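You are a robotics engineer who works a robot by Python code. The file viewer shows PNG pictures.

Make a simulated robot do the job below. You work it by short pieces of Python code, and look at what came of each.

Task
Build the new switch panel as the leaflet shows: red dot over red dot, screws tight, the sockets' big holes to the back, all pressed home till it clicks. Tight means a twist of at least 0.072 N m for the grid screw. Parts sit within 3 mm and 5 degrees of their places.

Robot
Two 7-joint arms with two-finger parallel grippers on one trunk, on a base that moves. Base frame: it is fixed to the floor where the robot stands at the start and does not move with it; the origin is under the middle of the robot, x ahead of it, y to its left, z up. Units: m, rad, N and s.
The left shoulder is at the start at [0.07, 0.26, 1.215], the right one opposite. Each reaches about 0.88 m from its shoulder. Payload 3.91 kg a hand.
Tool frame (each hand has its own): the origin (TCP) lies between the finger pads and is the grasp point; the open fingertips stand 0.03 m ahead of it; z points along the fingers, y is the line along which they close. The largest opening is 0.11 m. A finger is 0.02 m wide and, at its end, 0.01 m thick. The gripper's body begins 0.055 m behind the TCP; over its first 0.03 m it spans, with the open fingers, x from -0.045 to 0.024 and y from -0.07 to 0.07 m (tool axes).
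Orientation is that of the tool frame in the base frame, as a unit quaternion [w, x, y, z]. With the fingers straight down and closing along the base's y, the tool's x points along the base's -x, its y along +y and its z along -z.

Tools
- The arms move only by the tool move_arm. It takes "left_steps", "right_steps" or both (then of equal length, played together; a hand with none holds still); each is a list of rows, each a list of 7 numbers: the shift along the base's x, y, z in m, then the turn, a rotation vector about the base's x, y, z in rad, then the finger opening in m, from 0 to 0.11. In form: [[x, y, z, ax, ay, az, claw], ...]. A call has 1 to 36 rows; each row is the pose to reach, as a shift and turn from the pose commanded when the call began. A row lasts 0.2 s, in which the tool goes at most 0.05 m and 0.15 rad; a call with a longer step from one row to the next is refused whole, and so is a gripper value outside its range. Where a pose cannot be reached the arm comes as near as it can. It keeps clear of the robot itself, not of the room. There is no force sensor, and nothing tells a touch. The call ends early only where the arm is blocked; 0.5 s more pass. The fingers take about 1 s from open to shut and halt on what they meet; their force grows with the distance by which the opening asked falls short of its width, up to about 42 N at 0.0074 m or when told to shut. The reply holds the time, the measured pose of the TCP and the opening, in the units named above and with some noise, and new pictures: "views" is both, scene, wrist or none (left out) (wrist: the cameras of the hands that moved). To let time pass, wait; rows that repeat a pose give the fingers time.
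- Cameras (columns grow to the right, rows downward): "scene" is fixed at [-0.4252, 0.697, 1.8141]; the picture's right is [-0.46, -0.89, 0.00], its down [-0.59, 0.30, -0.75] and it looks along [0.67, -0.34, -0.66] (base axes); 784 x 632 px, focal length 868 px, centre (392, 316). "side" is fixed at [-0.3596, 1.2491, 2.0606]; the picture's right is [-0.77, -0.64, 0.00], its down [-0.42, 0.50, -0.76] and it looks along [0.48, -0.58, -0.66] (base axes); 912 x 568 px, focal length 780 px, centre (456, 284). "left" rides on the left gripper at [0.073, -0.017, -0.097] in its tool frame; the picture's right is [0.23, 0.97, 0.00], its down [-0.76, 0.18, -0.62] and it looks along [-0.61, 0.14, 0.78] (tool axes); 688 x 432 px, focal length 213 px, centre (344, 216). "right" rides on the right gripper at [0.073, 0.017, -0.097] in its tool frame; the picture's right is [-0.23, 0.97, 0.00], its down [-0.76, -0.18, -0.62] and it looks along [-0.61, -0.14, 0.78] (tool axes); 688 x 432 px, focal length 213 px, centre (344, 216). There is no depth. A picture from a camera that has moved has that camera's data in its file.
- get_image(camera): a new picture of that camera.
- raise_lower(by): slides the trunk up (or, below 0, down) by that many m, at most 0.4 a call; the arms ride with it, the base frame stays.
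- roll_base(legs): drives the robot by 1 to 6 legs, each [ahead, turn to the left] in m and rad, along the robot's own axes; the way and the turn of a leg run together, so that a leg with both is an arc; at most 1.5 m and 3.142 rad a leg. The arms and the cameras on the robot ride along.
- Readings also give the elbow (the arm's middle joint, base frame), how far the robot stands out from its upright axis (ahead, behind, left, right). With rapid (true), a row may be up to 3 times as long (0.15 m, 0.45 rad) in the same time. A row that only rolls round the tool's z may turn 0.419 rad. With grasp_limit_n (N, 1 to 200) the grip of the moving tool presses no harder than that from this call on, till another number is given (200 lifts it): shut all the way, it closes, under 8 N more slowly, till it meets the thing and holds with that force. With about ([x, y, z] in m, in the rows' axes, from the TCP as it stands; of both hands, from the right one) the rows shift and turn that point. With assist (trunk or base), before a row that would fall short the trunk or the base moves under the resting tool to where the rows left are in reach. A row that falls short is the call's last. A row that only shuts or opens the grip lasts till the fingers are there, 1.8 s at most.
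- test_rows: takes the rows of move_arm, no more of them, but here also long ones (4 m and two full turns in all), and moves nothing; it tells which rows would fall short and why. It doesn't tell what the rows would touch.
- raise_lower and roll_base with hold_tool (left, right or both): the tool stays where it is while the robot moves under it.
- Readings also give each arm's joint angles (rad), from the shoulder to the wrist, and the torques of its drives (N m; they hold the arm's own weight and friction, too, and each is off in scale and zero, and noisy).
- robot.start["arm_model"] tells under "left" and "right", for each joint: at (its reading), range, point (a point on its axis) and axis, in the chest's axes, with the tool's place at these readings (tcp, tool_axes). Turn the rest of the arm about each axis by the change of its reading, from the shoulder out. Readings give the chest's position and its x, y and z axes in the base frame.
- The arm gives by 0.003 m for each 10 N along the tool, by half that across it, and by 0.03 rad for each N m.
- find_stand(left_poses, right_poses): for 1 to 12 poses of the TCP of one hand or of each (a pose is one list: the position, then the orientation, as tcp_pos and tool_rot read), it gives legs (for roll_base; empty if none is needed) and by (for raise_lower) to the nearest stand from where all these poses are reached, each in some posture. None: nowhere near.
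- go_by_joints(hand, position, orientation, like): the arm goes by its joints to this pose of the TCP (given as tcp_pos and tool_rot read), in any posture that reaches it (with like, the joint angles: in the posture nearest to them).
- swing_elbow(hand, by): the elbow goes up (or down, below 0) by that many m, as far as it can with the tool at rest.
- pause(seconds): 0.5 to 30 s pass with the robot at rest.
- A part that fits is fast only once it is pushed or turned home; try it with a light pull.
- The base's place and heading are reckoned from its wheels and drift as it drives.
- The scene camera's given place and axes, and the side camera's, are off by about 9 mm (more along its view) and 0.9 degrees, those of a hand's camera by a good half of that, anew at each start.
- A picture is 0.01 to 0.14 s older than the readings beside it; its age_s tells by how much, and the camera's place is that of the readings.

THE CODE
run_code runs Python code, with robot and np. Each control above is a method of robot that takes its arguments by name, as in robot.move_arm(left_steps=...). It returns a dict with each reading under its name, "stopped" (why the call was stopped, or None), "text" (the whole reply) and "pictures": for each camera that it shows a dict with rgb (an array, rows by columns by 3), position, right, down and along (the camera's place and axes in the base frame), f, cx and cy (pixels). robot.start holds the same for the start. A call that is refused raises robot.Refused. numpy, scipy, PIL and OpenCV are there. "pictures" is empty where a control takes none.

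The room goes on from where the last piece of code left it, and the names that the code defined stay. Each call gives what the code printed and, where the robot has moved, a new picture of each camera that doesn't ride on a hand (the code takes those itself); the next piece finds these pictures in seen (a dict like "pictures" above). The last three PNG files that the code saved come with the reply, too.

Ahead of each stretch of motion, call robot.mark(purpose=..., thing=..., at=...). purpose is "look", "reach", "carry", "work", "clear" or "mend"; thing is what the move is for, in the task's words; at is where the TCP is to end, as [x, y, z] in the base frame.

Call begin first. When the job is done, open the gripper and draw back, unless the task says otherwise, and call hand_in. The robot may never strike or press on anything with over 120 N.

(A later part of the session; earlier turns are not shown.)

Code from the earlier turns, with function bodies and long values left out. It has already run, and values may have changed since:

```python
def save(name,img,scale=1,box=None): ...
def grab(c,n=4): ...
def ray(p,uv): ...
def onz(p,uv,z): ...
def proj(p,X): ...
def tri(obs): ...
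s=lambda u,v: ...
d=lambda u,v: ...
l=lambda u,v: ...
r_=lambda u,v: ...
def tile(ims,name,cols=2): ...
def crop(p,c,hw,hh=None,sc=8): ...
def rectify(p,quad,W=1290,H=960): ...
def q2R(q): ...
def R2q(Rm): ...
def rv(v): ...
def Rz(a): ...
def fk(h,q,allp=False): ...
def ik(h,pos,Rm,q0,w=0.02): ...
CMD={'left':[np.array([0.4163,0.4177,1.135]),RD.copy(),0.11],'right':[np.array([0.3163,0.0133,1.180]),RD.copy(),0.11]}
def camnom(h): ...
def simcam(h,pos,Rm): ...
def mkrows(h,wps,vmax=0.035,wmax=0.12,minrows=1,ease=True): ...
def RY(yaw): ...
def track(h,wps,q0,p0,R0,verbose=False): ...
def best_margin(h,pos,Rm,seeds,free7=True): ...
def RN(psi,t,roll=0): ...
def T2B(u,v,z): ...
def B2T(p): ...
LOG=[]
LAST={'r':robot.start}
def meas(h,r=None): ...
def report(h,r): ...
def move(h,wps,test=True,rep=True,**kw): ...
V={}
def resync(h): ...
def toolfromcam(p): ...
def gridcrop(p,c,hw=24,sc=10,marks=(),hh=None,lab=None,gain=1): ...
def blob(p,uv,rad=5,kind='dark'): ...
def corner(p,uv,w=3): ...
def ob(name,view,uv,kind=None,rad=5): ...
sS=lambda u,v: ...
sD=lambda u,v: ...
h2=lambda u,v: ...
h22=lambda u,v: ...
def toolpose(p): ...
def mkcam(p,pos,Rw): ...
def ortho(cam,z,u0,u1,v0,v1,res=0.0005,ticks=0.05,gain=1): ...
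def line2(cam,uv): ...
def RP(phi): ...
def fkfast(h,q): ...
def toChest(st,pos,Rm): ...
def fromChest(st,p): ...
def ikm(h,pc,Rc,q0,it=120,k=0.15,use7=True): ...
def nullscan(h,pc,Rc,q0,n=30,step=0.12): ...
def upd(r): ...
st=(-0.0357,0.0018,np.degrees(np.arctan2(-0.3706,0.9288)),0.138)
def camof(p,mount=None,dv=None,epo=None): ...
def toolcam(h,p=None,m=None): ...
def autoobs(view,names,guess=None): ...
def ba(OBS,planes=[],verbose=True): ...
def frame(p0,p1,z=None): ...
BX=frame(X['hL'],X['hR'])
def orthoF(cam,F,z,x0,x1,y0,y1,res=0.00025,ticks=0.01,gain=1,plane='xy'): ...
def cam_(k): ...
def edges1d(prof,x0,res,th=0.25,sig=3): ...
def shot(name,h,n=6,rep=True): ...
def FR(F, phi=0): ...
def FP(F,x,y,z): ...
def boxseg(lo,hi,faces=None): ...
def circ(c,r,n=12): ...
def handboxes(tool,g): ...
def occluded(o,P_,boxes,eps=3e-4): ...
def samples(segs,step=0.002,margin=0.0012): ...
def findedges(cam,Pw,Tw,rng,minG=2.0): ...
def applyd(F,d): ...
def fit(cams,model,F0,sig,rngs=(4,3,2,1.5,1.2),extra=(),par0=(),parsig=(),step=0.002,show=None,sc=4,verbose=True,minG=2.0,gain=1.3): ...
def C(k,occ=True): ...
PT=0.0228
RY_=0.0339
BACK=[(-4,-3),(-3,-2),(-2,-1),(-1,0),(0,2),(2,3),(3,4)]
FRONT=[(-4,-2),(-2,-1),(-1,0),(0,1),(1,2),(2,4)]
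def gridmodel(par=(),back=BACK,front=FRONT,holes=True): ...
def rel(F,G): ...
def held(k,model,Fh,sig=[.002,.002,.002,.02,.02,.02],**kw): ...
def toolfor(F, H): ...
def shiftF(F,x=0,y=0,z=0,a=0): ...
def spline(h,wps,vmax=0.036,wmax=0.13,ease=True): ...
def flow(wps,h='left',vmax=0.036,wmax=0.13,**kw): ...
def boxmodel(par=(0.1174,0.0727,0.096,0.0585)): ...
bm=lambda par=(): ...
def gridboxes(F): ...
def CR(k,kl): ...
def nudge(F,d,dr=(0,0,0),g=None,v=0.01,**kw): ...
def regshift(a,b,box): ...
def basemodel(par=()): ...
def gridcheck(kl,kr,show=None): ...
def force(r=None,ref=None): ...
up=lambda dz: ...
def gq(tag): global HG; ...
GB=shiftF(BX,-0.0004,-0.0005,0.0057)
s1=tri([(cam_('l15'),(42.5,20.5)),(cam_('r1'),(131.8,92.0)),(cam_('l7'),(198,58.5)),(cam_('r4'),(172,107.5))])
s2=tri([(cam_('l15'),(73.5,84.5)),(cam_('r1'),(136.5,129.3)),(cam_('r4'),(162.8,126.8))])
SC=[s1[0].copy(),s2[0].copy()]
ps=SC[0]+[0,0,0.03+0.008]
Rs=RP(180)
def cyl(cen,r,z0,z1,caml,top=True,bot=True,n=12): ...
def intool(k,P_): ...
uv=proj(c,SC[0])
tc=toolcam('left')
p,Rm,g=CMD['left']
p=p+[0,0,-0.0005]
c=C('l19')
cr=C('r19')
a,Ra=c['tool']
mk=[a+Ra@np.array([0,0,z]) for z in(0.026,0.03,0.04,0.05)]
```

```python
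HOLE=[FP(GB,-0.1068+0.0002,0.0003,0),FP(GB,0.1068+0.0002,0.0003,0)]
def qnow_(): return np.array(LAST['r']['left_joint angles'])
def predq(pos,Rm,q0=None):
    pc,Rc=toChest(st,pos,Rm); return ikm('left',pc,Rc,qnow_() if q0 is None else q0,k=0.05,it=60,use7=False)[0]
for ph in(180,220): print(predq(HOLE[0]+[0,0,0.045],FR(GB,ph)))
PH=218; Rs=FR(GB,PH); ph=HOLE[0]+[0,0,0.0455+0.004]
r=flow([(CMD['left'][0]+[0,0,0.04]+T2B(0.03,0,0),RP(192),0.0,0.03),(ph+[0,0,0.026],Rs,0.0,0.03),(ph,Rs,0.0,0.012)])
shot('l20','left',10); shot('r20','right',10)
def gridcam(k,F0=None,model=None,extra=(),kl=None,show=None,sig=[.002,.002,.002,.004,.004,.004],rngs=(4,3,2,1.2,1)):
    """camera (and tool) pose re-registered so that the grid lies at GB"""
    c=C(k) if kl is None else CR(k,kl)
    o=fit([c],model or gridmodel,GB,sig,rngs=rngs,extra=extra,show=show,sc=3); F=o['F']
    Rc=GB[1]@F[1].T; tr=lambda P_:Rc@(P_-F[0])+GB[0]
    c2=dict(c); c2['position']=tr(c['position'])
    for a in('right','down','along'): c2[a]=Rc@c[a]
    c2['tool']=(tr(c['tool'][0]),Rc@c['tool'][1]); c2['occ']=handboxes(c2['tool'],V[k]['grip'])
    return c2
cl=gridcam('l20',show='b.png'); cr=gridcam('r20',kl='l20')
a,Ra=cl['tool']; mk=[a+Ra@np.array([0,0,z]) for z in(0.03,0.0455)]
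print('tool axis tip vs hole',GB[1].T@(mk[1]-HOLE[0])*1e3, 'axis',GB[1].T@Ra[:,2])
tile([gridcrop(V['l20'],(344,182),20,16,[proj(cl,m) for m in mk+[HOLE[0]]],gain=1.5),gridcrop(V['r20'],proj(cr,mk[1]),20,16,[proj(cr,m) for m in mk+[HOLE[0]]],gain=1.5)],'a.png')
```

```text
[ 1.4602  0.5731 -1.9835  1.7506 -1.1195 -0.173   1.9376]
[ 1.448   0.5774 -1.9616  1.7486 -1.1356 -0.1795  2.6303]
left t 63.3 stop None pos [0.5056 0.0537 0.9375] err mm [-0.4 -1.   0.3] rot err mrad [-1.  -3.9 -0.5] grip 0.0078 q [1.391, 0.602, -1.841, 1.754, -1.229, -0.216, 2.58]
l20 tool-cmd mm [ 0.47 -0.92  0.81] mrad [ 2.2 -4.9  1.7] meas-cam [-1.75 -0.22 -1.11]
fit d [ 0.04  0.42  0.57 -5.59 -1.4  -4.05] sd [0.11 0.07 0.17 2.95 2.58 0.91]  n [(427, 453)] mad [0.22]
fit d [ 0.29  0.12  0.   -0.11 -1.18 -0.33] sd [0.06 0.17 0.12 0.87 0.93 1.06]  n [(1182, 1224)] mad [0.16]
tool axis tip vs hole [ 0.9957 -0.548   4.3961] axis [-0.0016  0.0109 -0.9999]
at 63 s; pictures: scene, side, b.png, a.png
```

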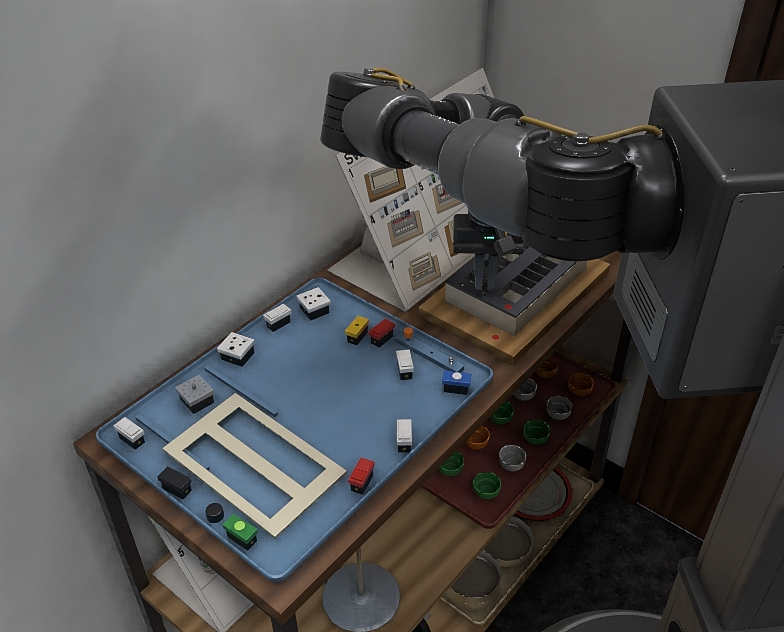

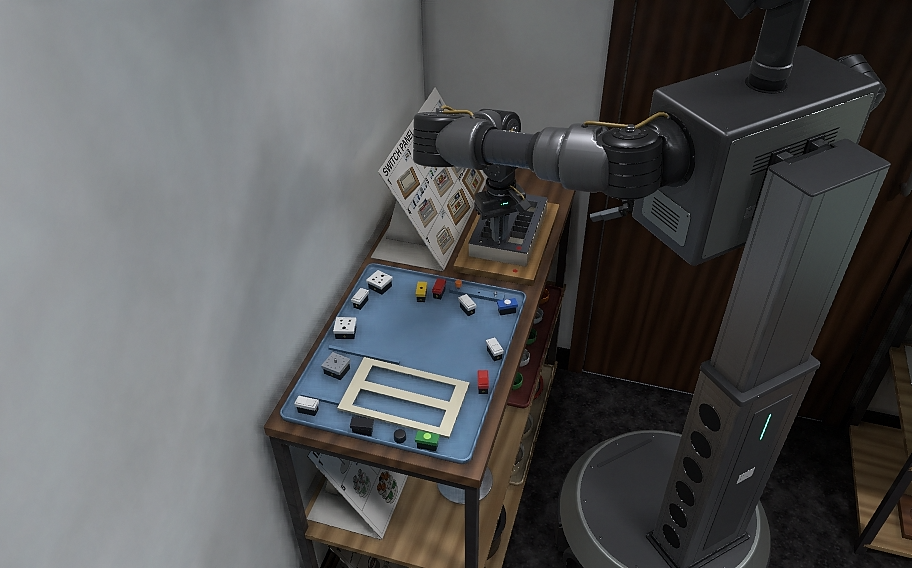

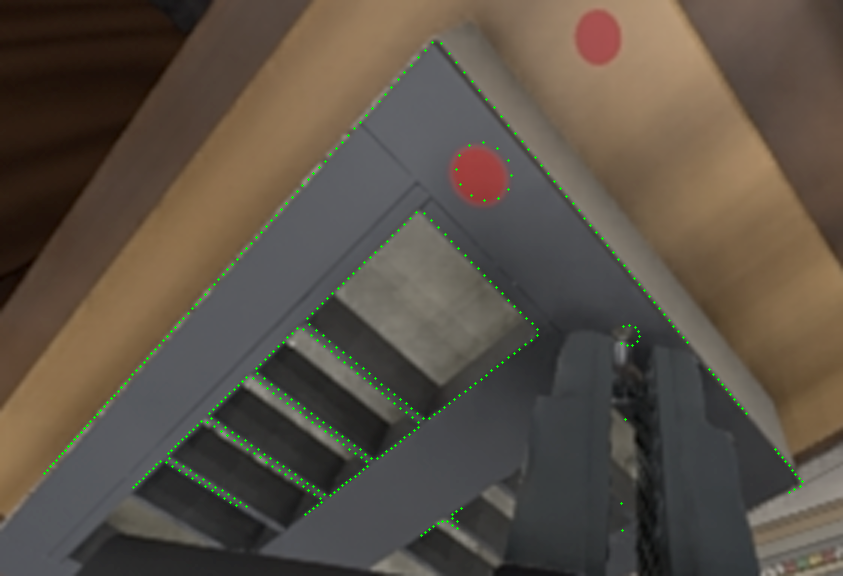

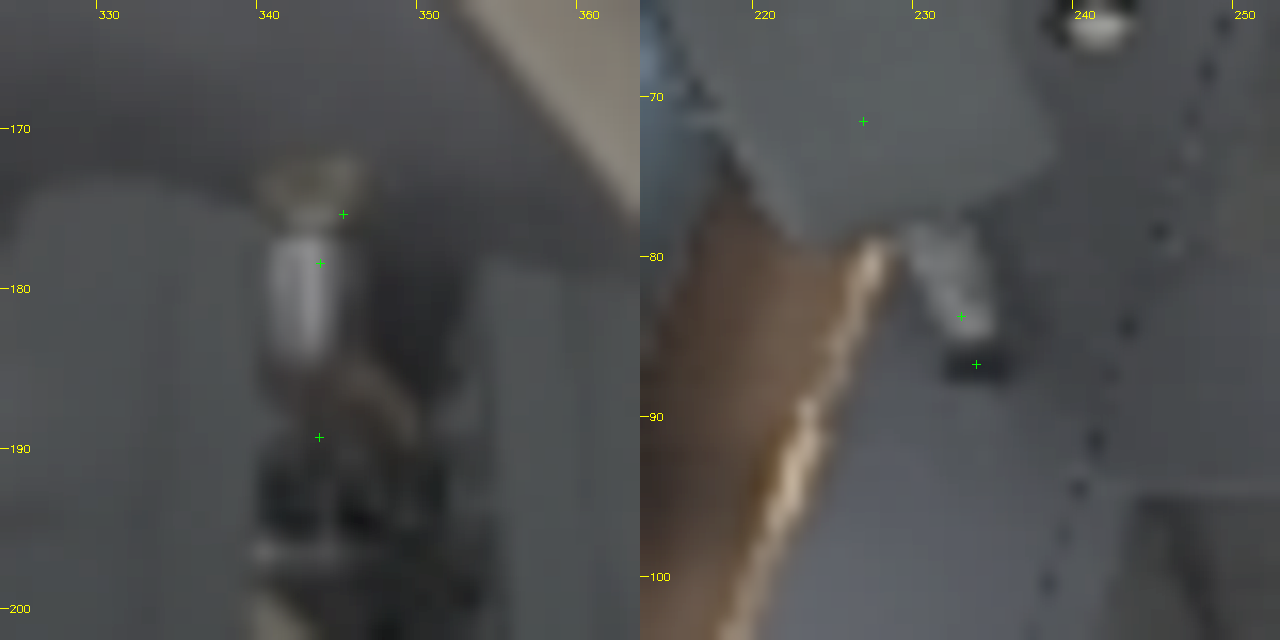

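```python
def gridmodel2(par=(),back=BACK,front=FRONT,holes=(0,1)):
    segs=[]
    for row,yc in((back,RY_),(front,-RY_)):
        for a,b in row: segs+=boxseg((a*PT+.0011,yc-.0195,0),(b*PT-.0011,yc+.0195,0),'top')
    segs+=circ((-.1068,-.0499,0),.0061,24)*2
    for i in holes: segs+=circ(((-.1068,.1068)[i],0,0),.0029)*2
    return segs,[]
cl=gridcam('l20',model=gridmodel2,show='b.png'); cr=gridcam('r20',kl='l20',model=gridmodel2)
a,Ra=cl['tool']; mk=[a+Ra@np.array([0,0,z]) for z in(0.03,0.0455)]
print('tool axis tip vs hole',GB[1].T@(mk[1]-HOLE[0])*1e3, 'axis',GB[1].T@Ra[:,2])
tile([gridcrop(V['l20'],(344,182),20,16,[proj(cl,m) for m in mk+[HOLE[0]]],gain=1.5),gridcrop(V['r20'],proj(cr,mk[1]),20,16,[proj(cr,m) for m in mk+[HOLE[0]]],gain=1.5)],'a.png')
t_=tri([(cl,(343.3,178.8)),(cr,(233.4,83.8))]); print(t_[1],GB[1].T@(t_[0]-HOLE[0])*1e3,Ra.T@(t_[0]-a)*1e3)
```

```text
fit d [ 1.65  1.05 -1.29 -0.39  0.17  1.52] sd [0.2  0.07 0.21 3.24 2.78 0.98]  n [(325, 348)] mad [0.17]
fit d [ 0.33 -0.09  0.21 -3.97 -0.45  0.59] sd [0.07 0.26 0.18 1.4  1.23 1.33]  n [(879, 916)] mad [0.17]
tool axis tip vs hole [-0.6207 -0.573   6.0843] axis [ 0.0001  0.0057 -1.    ]
[array([-0. ,  0.1]), array([-0.,  0.])] [0.9055 0.4265 3.5699] [-1.8089 -0.1637 48.0202]
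at 63 s; pictures: b.png, a.png
```

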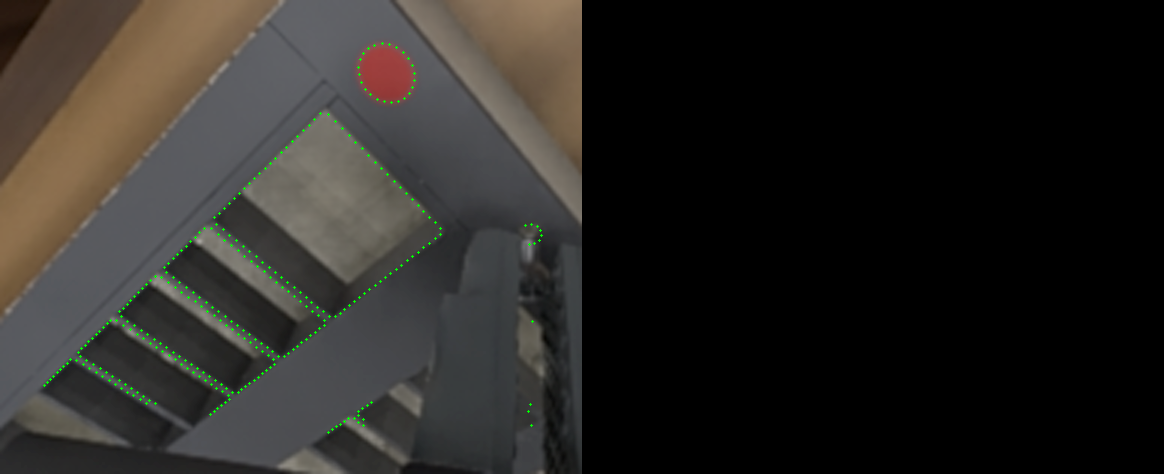

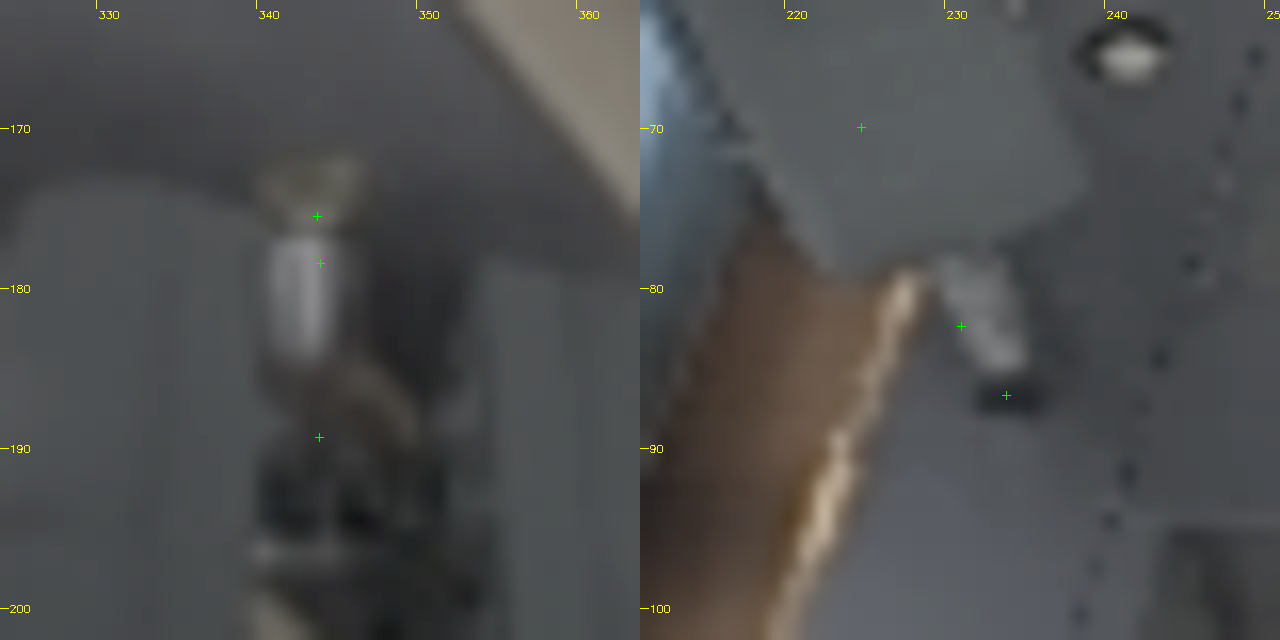

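```python
p,Rm,g=CMD['left']; p=p+GB[1]@np.array([-0.0008,-0.0003,0])
ref=np.array(LAST['r']['left_joint torques'])
r=move('left',[(p+[0,0,-0.002],Rm,0.0,0.002),(p+[0,0,-0.007],Rm,0.0,0.0025)])
def scheck(h=0,name='a.png'):
    shot('lq','left',6,rep=False); shot('rq','right',8)
    gm=lambda par=():gridmodel2(holes=(1-h,))
    cl=gridcam('lq',model=gm); cr=gridcam('rq',kl='lq',model=gm)
    a,Ra=cl['tool']; mk=[a+Ra@np.array([0,0,z]) for z in(0.03,)]
    print('tips vs hole',np.round(GB[1].T@(mk[0]-HOLE[h])*1e3,2),'read',np.round(GB[1].T@(V['lq']['tp'][0]-HOLE[h])*1e3-[0,0,30],2),'cmd',np.round(GB[1].T@(CMD['left'][0]-HOLE[h])*1e3-[0,0,30],2),'F',force(ref=ref),'tq7',LAST['r']['left_joint torques'][6],'q7',LAST['r']['left_joint angles'][6])
    tile([gridcrop(V['lq'],(344,186),20,16,[proj(cl,m) for m in mk+[HOLE[h]]],gain=1.5),gridcrop(V['rq'],proj(cr,HOLE[h]+[0,0,0.008]),20,16,[proj(cr,m) for m in mk+[HOLE[h]]],gain=1.5)],name)
    return cl,cr
cl,cr=scheck()
```

```text
left t 64.5 stop None pos [0.5058 0.0562 0.9291] err mm [ 0.4  0.8 -1.1] rot err mrad [-1.  -3.9 -0.5] grip 0.0078 q [1.375, 0.602, -1.845, 1.742, -1.215, -0.227, 2.564]
fit d [ 0.85  1.43 -2.24 -0.47 -0.18 -0.33] sd [0.21 0.08 0.22 3.57 2.97 1.08]  n [(289, 295)] mad [0.16]
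fit d [ 0.31 -0.2   0.3  -3.76 -0.18  0.44] sd [0.07 0.27 0.18 1.42 1.28 1.34]  n [(854, 892)] mad [0.18]
tips vs hole [-2.3  -0.48 13.9 ] read [-1.47  0.92 11.64] cmd [-0.8 -0.3 12.5] F [-0.2 -0.1  0.1] tq7 -0.32 q7 2.564
at 65 s; pictures: scene, side, a.png
```

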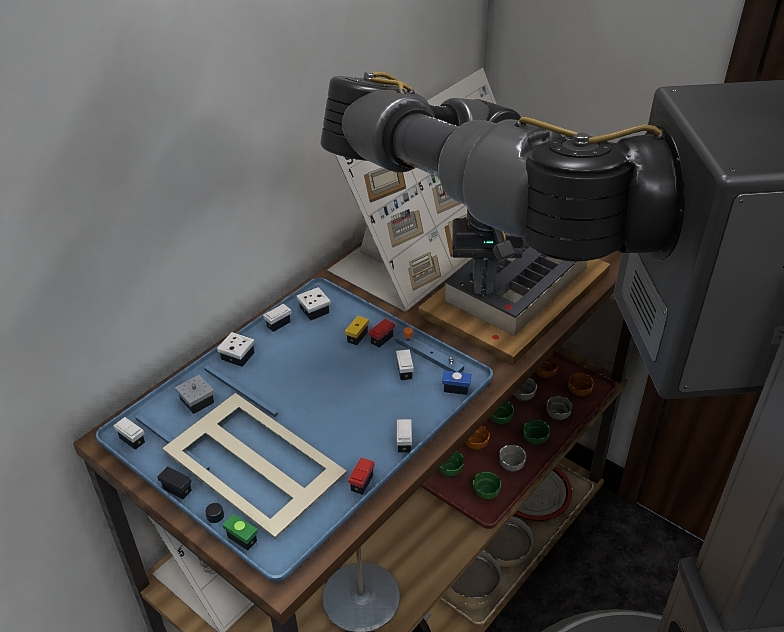

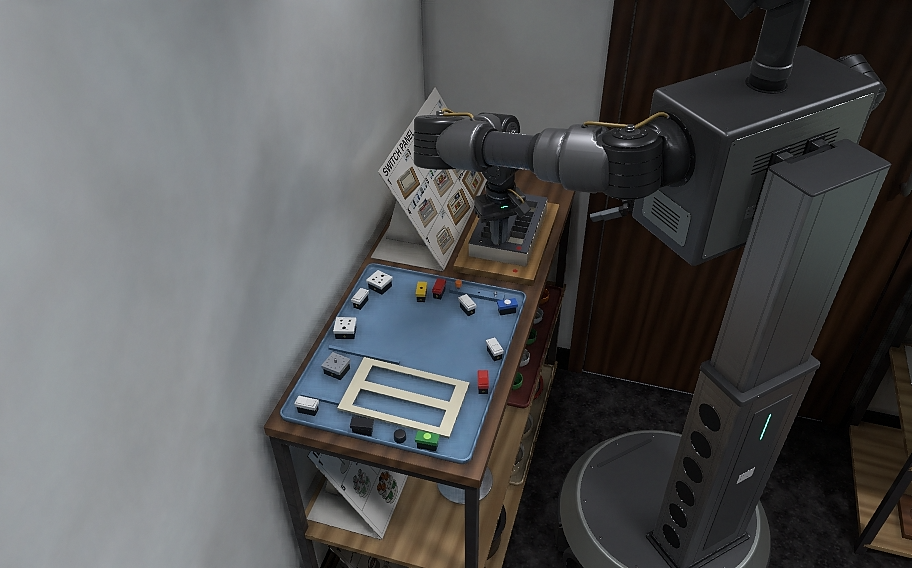

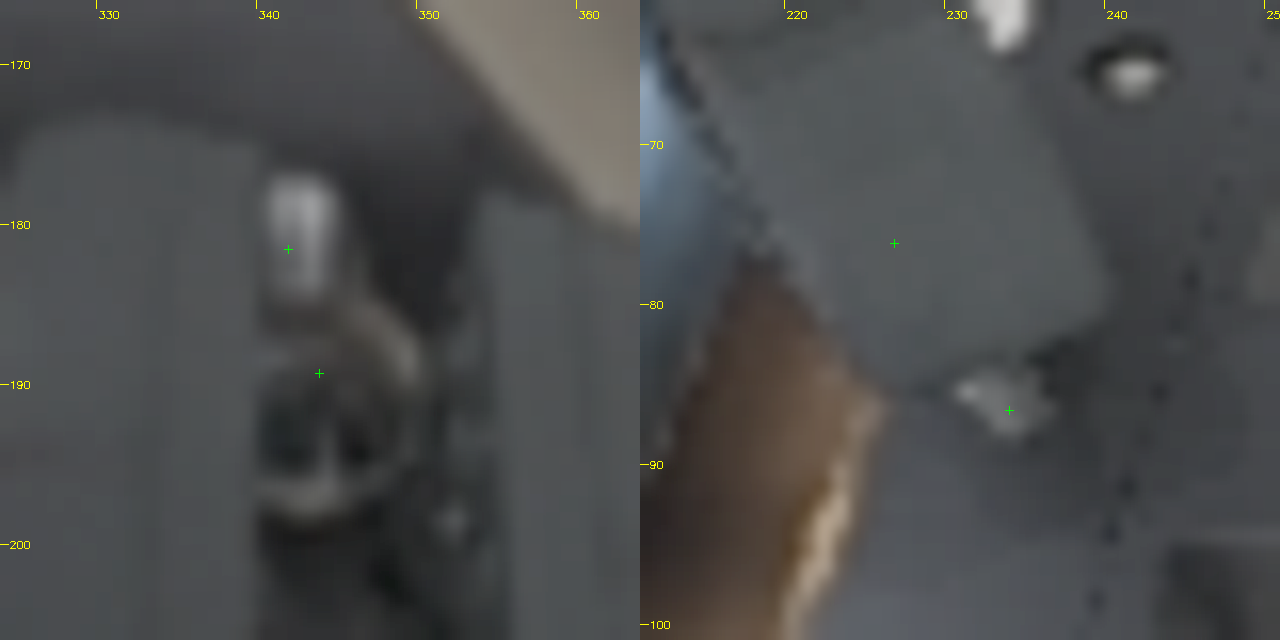

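```python
p,Rm,g=CMD['left']; p=p+GB[1]@np.array([0.0007,0.0,0])
r=move('left',[(p+[0,0,-0.001],Rm,0.0,0.002),(p+[0,0,-0.006],Rm,0.0,0.002)])
cl,cr=scheck()
```

```text
left t 65.8 stop None pos [0.5059 0.0547 0.9233] err mm [ 0.2 -0.  -0.9] rot err mrad [-2.4 -1.4 -0.5] grip 0.0078 q [1.363, 0.6, -1.847, 1.726, -1.203, -0.229, 2.55]
fit d [ 1.66  1.04 -1.8  -0.72 -0.13  0.23] sd [0.22 0.08 0.21 3.34 3.12 1.09]  n [(259, 262)] mad [0.13]
fit d [ 0.38 -0.64  1.22 -4.24 -0.16  1.08] sd [0.07 0.27 0.18 1.41 1.26 1.29]  n [(858, 892)] mad [0.17]
tips vs hole [-1.52 -1.37  7.89] read [ 0.02 -0.37  6.08] cmd [-0.1 -0.3  6.5] F [-1.3 -1.9 -0.5] tq7 -0.35 q7 2.55
at 66 s; pictures: scene, side, a.png
```

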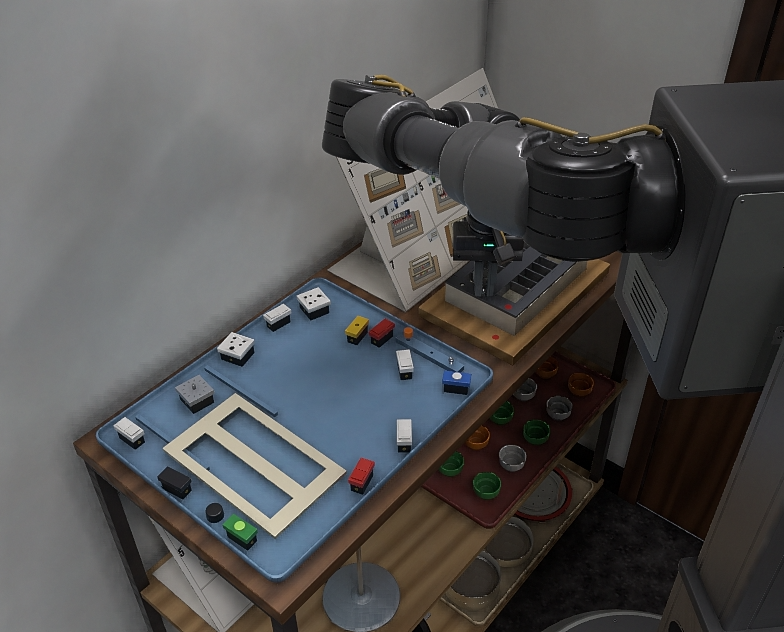

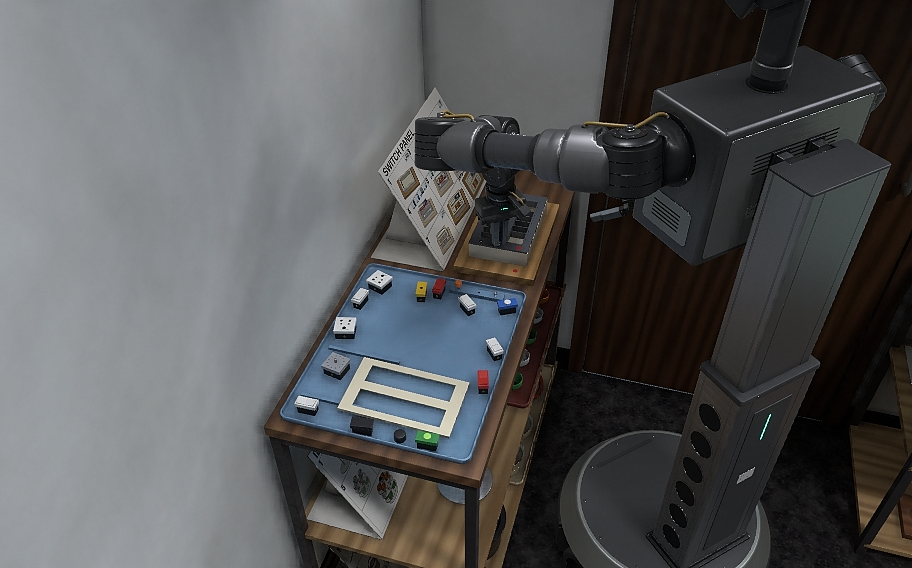

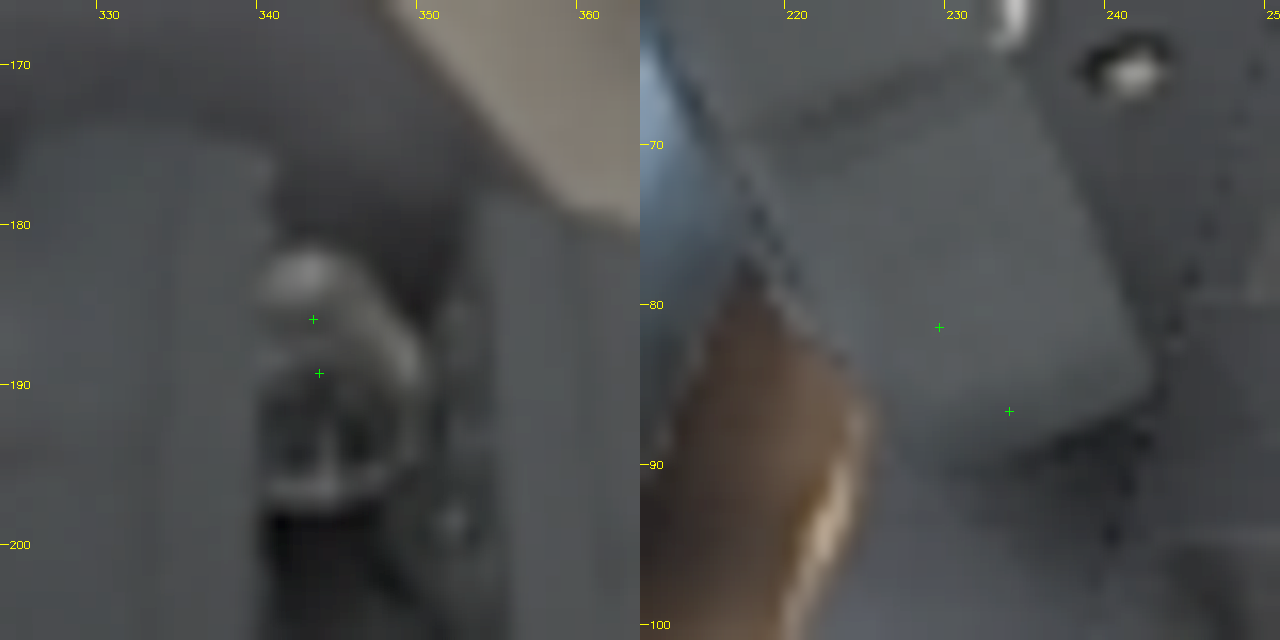

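```python
r=nudge(GB,(0,0,-4),v=0.002)
cl,cr=scheck()
```

```text
left t 66.4 stop None pos [0.5043 0.0547 0.9221] err mm [-1.4 -0.   1.9] rot err mrad [-2.4 -1.4 -0.5] grip 0.0078 q [1.358, 0.599, -1.847, 1.721, -1.201, -0.23, 2.546]
fit d [ 1.24  0.85 -0.82 -0.88 -0.36 -1.06] sd [0.21 0.09 0.21 3.54 3.27 1.14]  n [(246, 251)] mad [0.13]
fit d [ 0.07 -0.26  1.31 -4.64  0.26 -1.79] sd [0.07 0.28 0.19 1.48 1.26 1.28]  n [(858, 892)] mad [0.17]
tips vs hole [-1.29 -1.98  5.6 ] read [-0.15 -0.97  4.74] cmd [-0.1 -0.3  2.5] F [-1.4 -1.   4. ] tq7 -0.43 q7 2.546
at 66 s; pictures: scene, side, a.png
```

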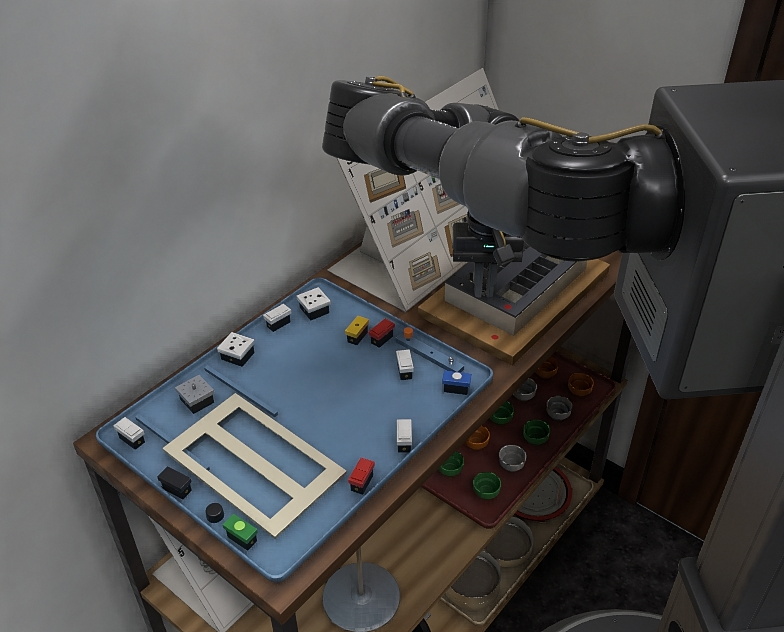

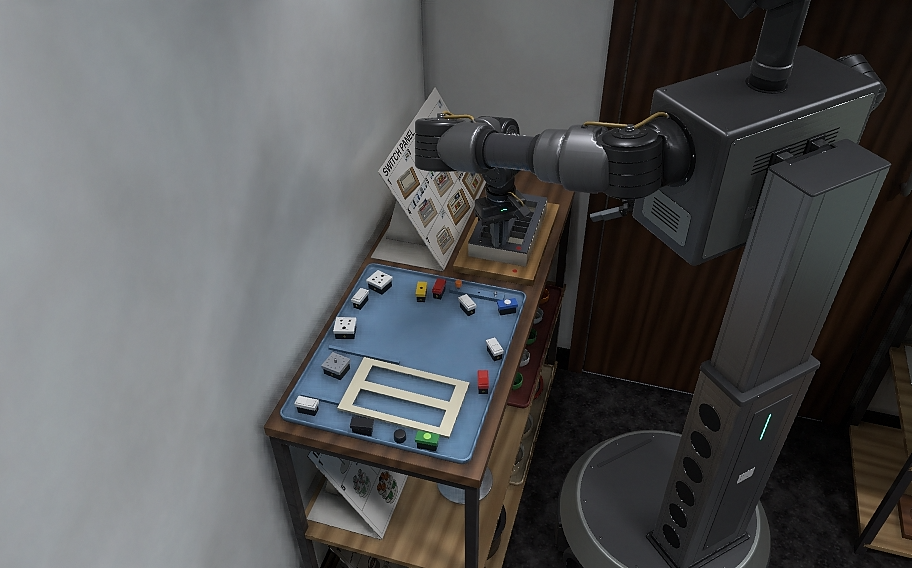

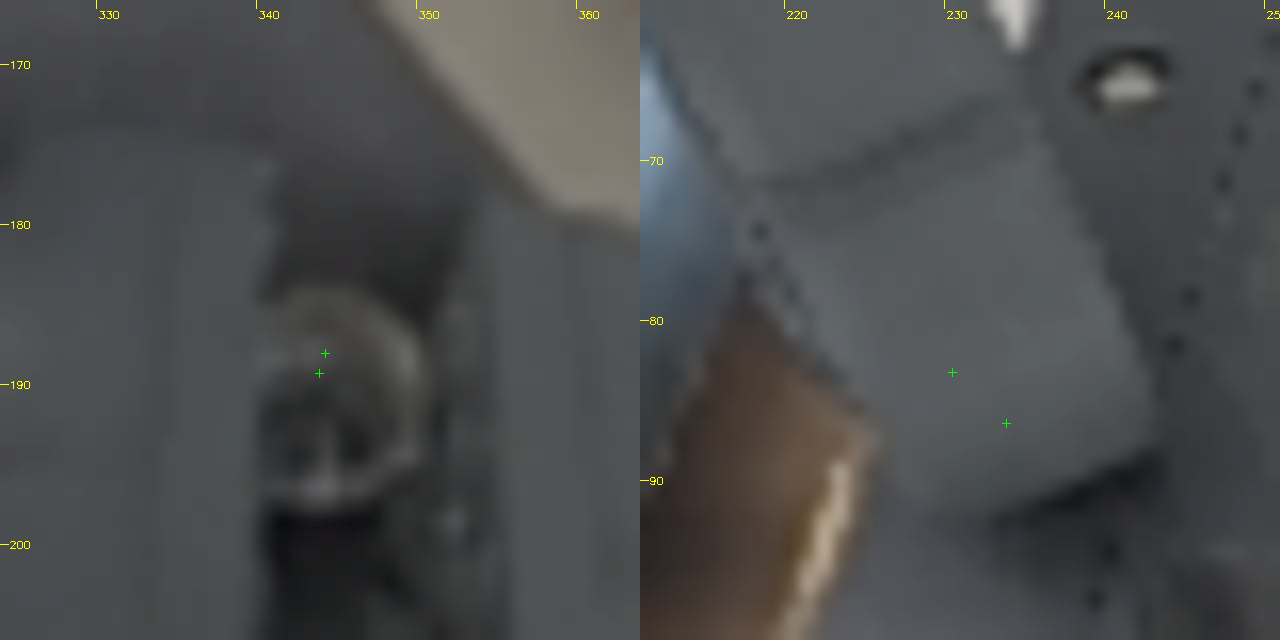

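```python
def roll(ang,g=None,step=0.40,pre=[],post=[],**kw):
    p,Rm,g0=CMD['left']; g=g0 if g is None else g; n=int(np.ceil(abs(ang)/step)); ax=-Rm[:,2]
    rows=[[0,0,0,0,0,0,x] for x in pre]+[[0,0,0]+[float(v) for v in ax*ang*i/n]+[g] for i in range(1,n+1)]
    rows+=[rows[-1][:6]+[x] for x in post]
    t=robot.test_rows(left_steps=rows)['text']
    if 'every row is in reach' not in t: raise Exception(t)
    r=robot.move_arm(left_steps=rows,**kw); CMD['left']=[p,rv(ax*ang)@Rm,rows[-1][6]]; LAST['r']=r; LOG.append(('left',[np.copy(x) for x in CMD['left']],{k:v for k,v in r.items() if k!='pictures'}))
    report('left',r)
    if r['stopped']: print('STOPPED',r['text'])
    return r
robot.mark(purpose='work',thing='screw',at=list(HOLE[0]+[0,0,0.031]))
r=roll(-2.6); cl,cr=scheck()
```

```text
left t 68.3 stop None pos [0.5073 0.0548 0.9208] err mm [1.6 0.1 0.6] rot err mrad [ 2.   2.  -2.7] grip 0.0078 q [1.52, 0.531, -2.147, 1.742, -0.984, -0.14, 0.024]
fit d [-0.08 -0.05 -0.99  2.38  0.44  0.65] sd [0.07 0.05 0.1  0.99 0.9  0.65]  n [(762, 810)] mad [0.15]
fit d [ 0.75  0.54  0.47 -4.2  -0.53 -0.91] sd [0.07 0.25 0.17 1.37 1.2  1.25]  n [(871, 892)] mad [0.16]
tips vs hole [0.67 0.93 4.9 ] read [0.69 0.79 3.96] cmd [-0.1 -0.3  2.5] F [ 1.9 -1.9 -0.3] tq7 -0.3 q7 0.024
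at 68 s; pictures: scene, side, a.png
```

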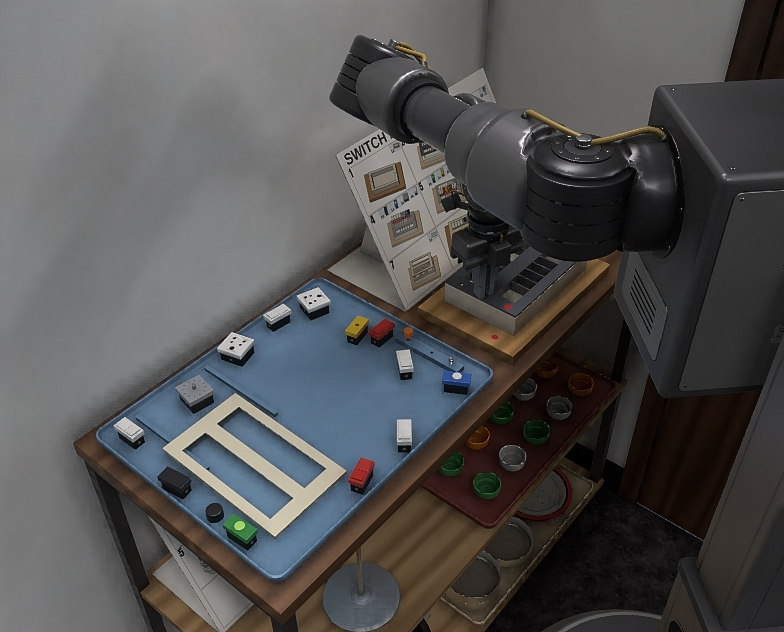

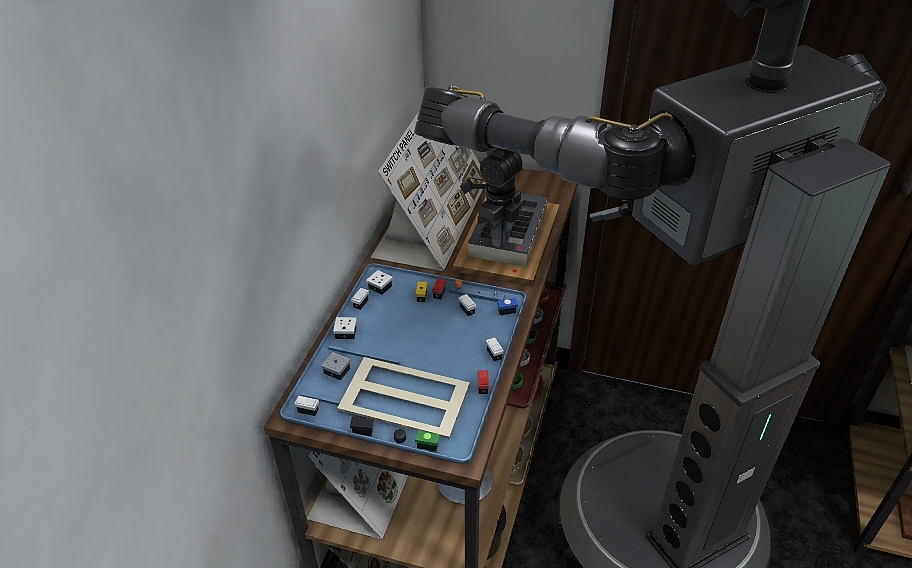

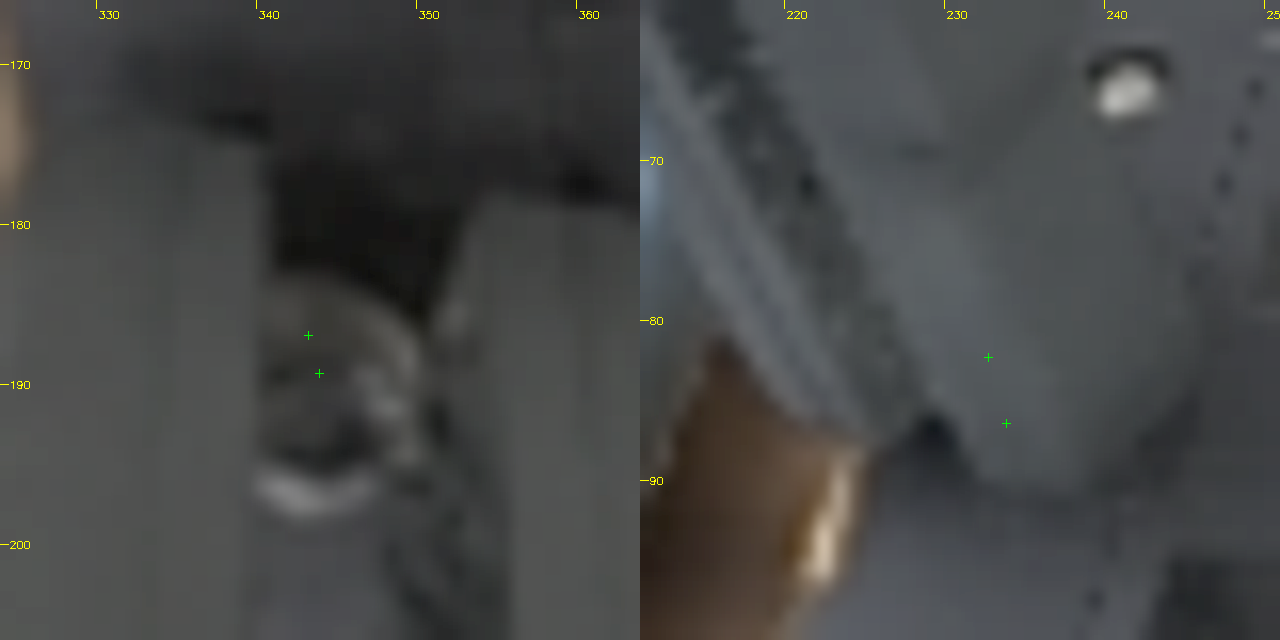

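```python
def tq(n=8):
    T=np.array([upd(robot.pause(seconds=0.5))['left_joint torques'] for i in range(n)]); return T
r=roll(-2.8); cl,cr=scheck()
```

```text
left t 70.2 stop None pos [0.5052 0.0554 0.9211] err mm [-0.5  0.7  0.9] rot err mrad [ 2.   0.4 -4.2] grip 0.0078 q [1.545, 0.515, -2.196, 1.749, -0.944, -0.127, -2.761]
fit d [-0.88  1.32 -1.31 -2.11 -3.39 -3.81] sd [0.05 0.04 0.08 0.96 0.85 0.47]  n [(788, 858)] mad [0.15]
fit d [ 0.73  0.67  0.34 -5.03 -0.46 -0.22] sd [0.07 0.27 0.18 1.44 1.23 1.3 ]  n [(863, 892)] mad [0.17]
tips vs hole [ 0.36 -2.43  4.79] read [-0.46 -0.68  3.12] cmd [-0.1 -0.3  2.5] F [-2.2 -3.  -0.4] tq7 -0.3 q7 -2.761
at 70 s; pictures: scene, side, a.png
```

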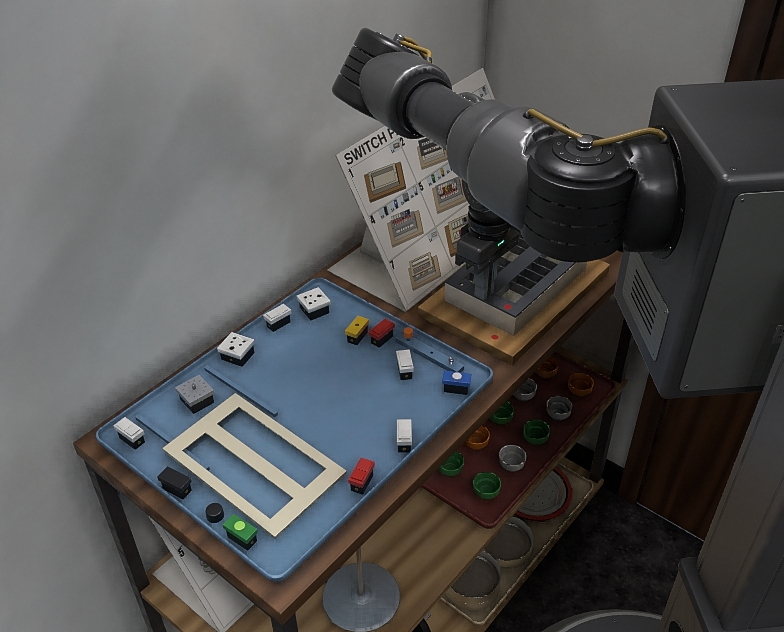

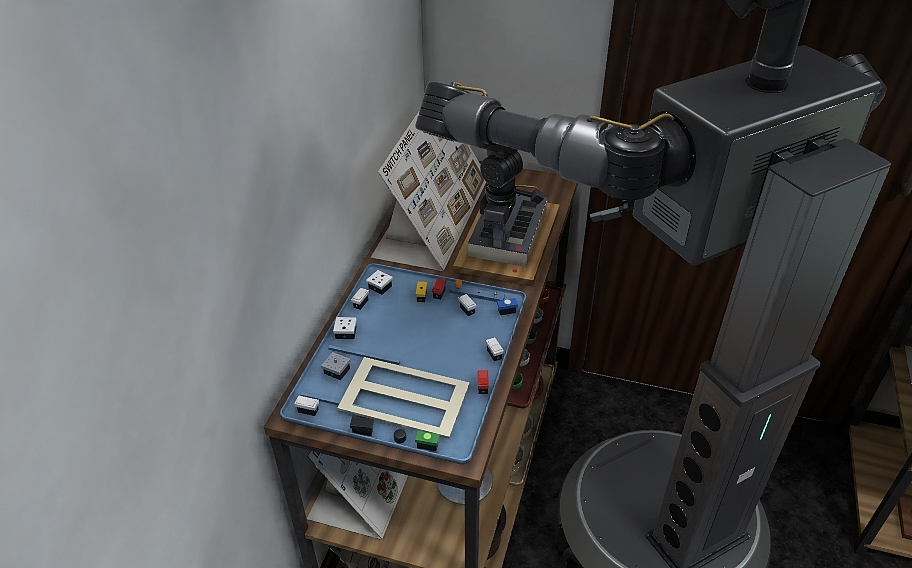

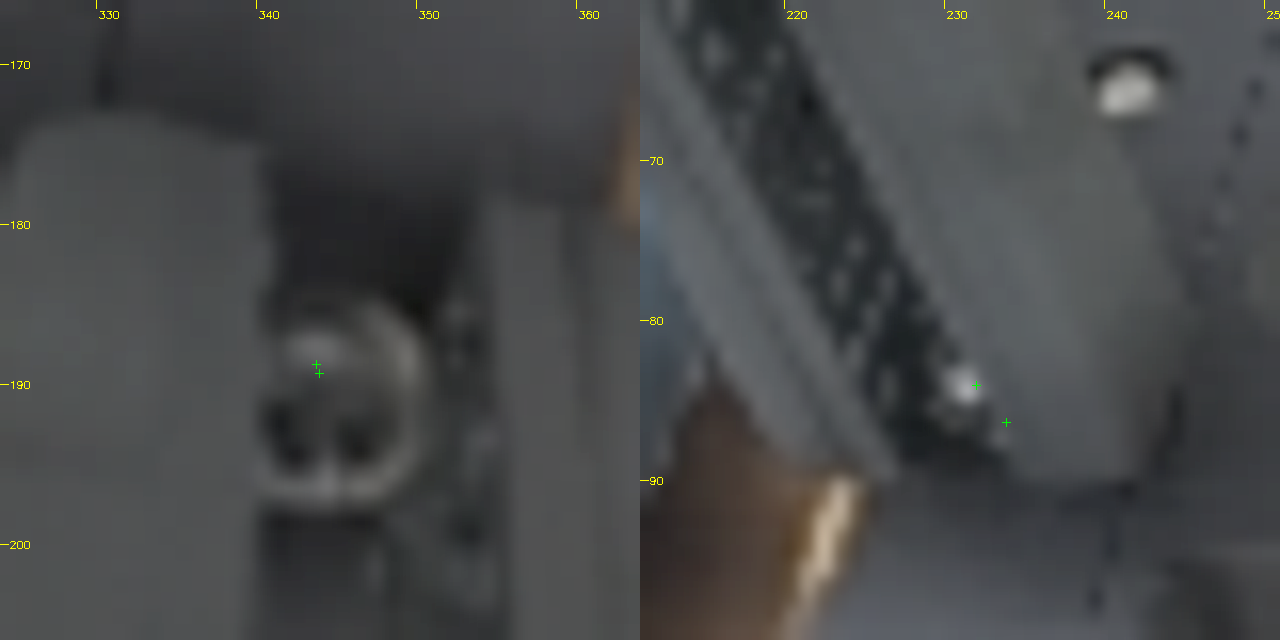

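```python
VN=[0]
_shot2=shot
def shot(name,h,n=6,rep=True):
    p=_shot2(name,h,n,rep)
    if name in('lq','rq'):
        if name=='lq': VN[0]+=1
        V[name+str(VN[0])]=p
    return p
VN[0]+=1; V['lq1']=V['lq']; V['rq1']=V['rq']
r=roll(5.55,g=0.015,pre=[0.015]); cl,cr=scheck()
```

```text
left t 74.1 stop None pos [0.5044 0.0551 0.9191] err mm [-1.3  0.4 -1.1] rot err mrad [0.  0.  4.9] grip 0.0147 q [1.312, 0.604, -1.775, 1.709, -1.25, -0.258, 2.681]
fit d [-0.26  0.28  0.3   0.77  1.24 -2.05] sd [0.2  0.07 0.22 3.52 3.31 1.06]  n [(242, 309)] mad [0.19]
fit d [ 0.59  0.7   0.37 -4.22 -0.57 -1.21] sd [0.07 0.28 0.19 1.47 1.28 1.32]  n [(857, 892)] mad [0.18]
tips vs hole [-1.13 -1.11  0.77] read [-1.38 -0.61  1.2 ] cmd [-0.1 -0.3  2.5] F [ 0.3 -0.7 -3. ] tq7 -0.34 q7 2.681
at 74 s; pictures: scene, side, a.png
```

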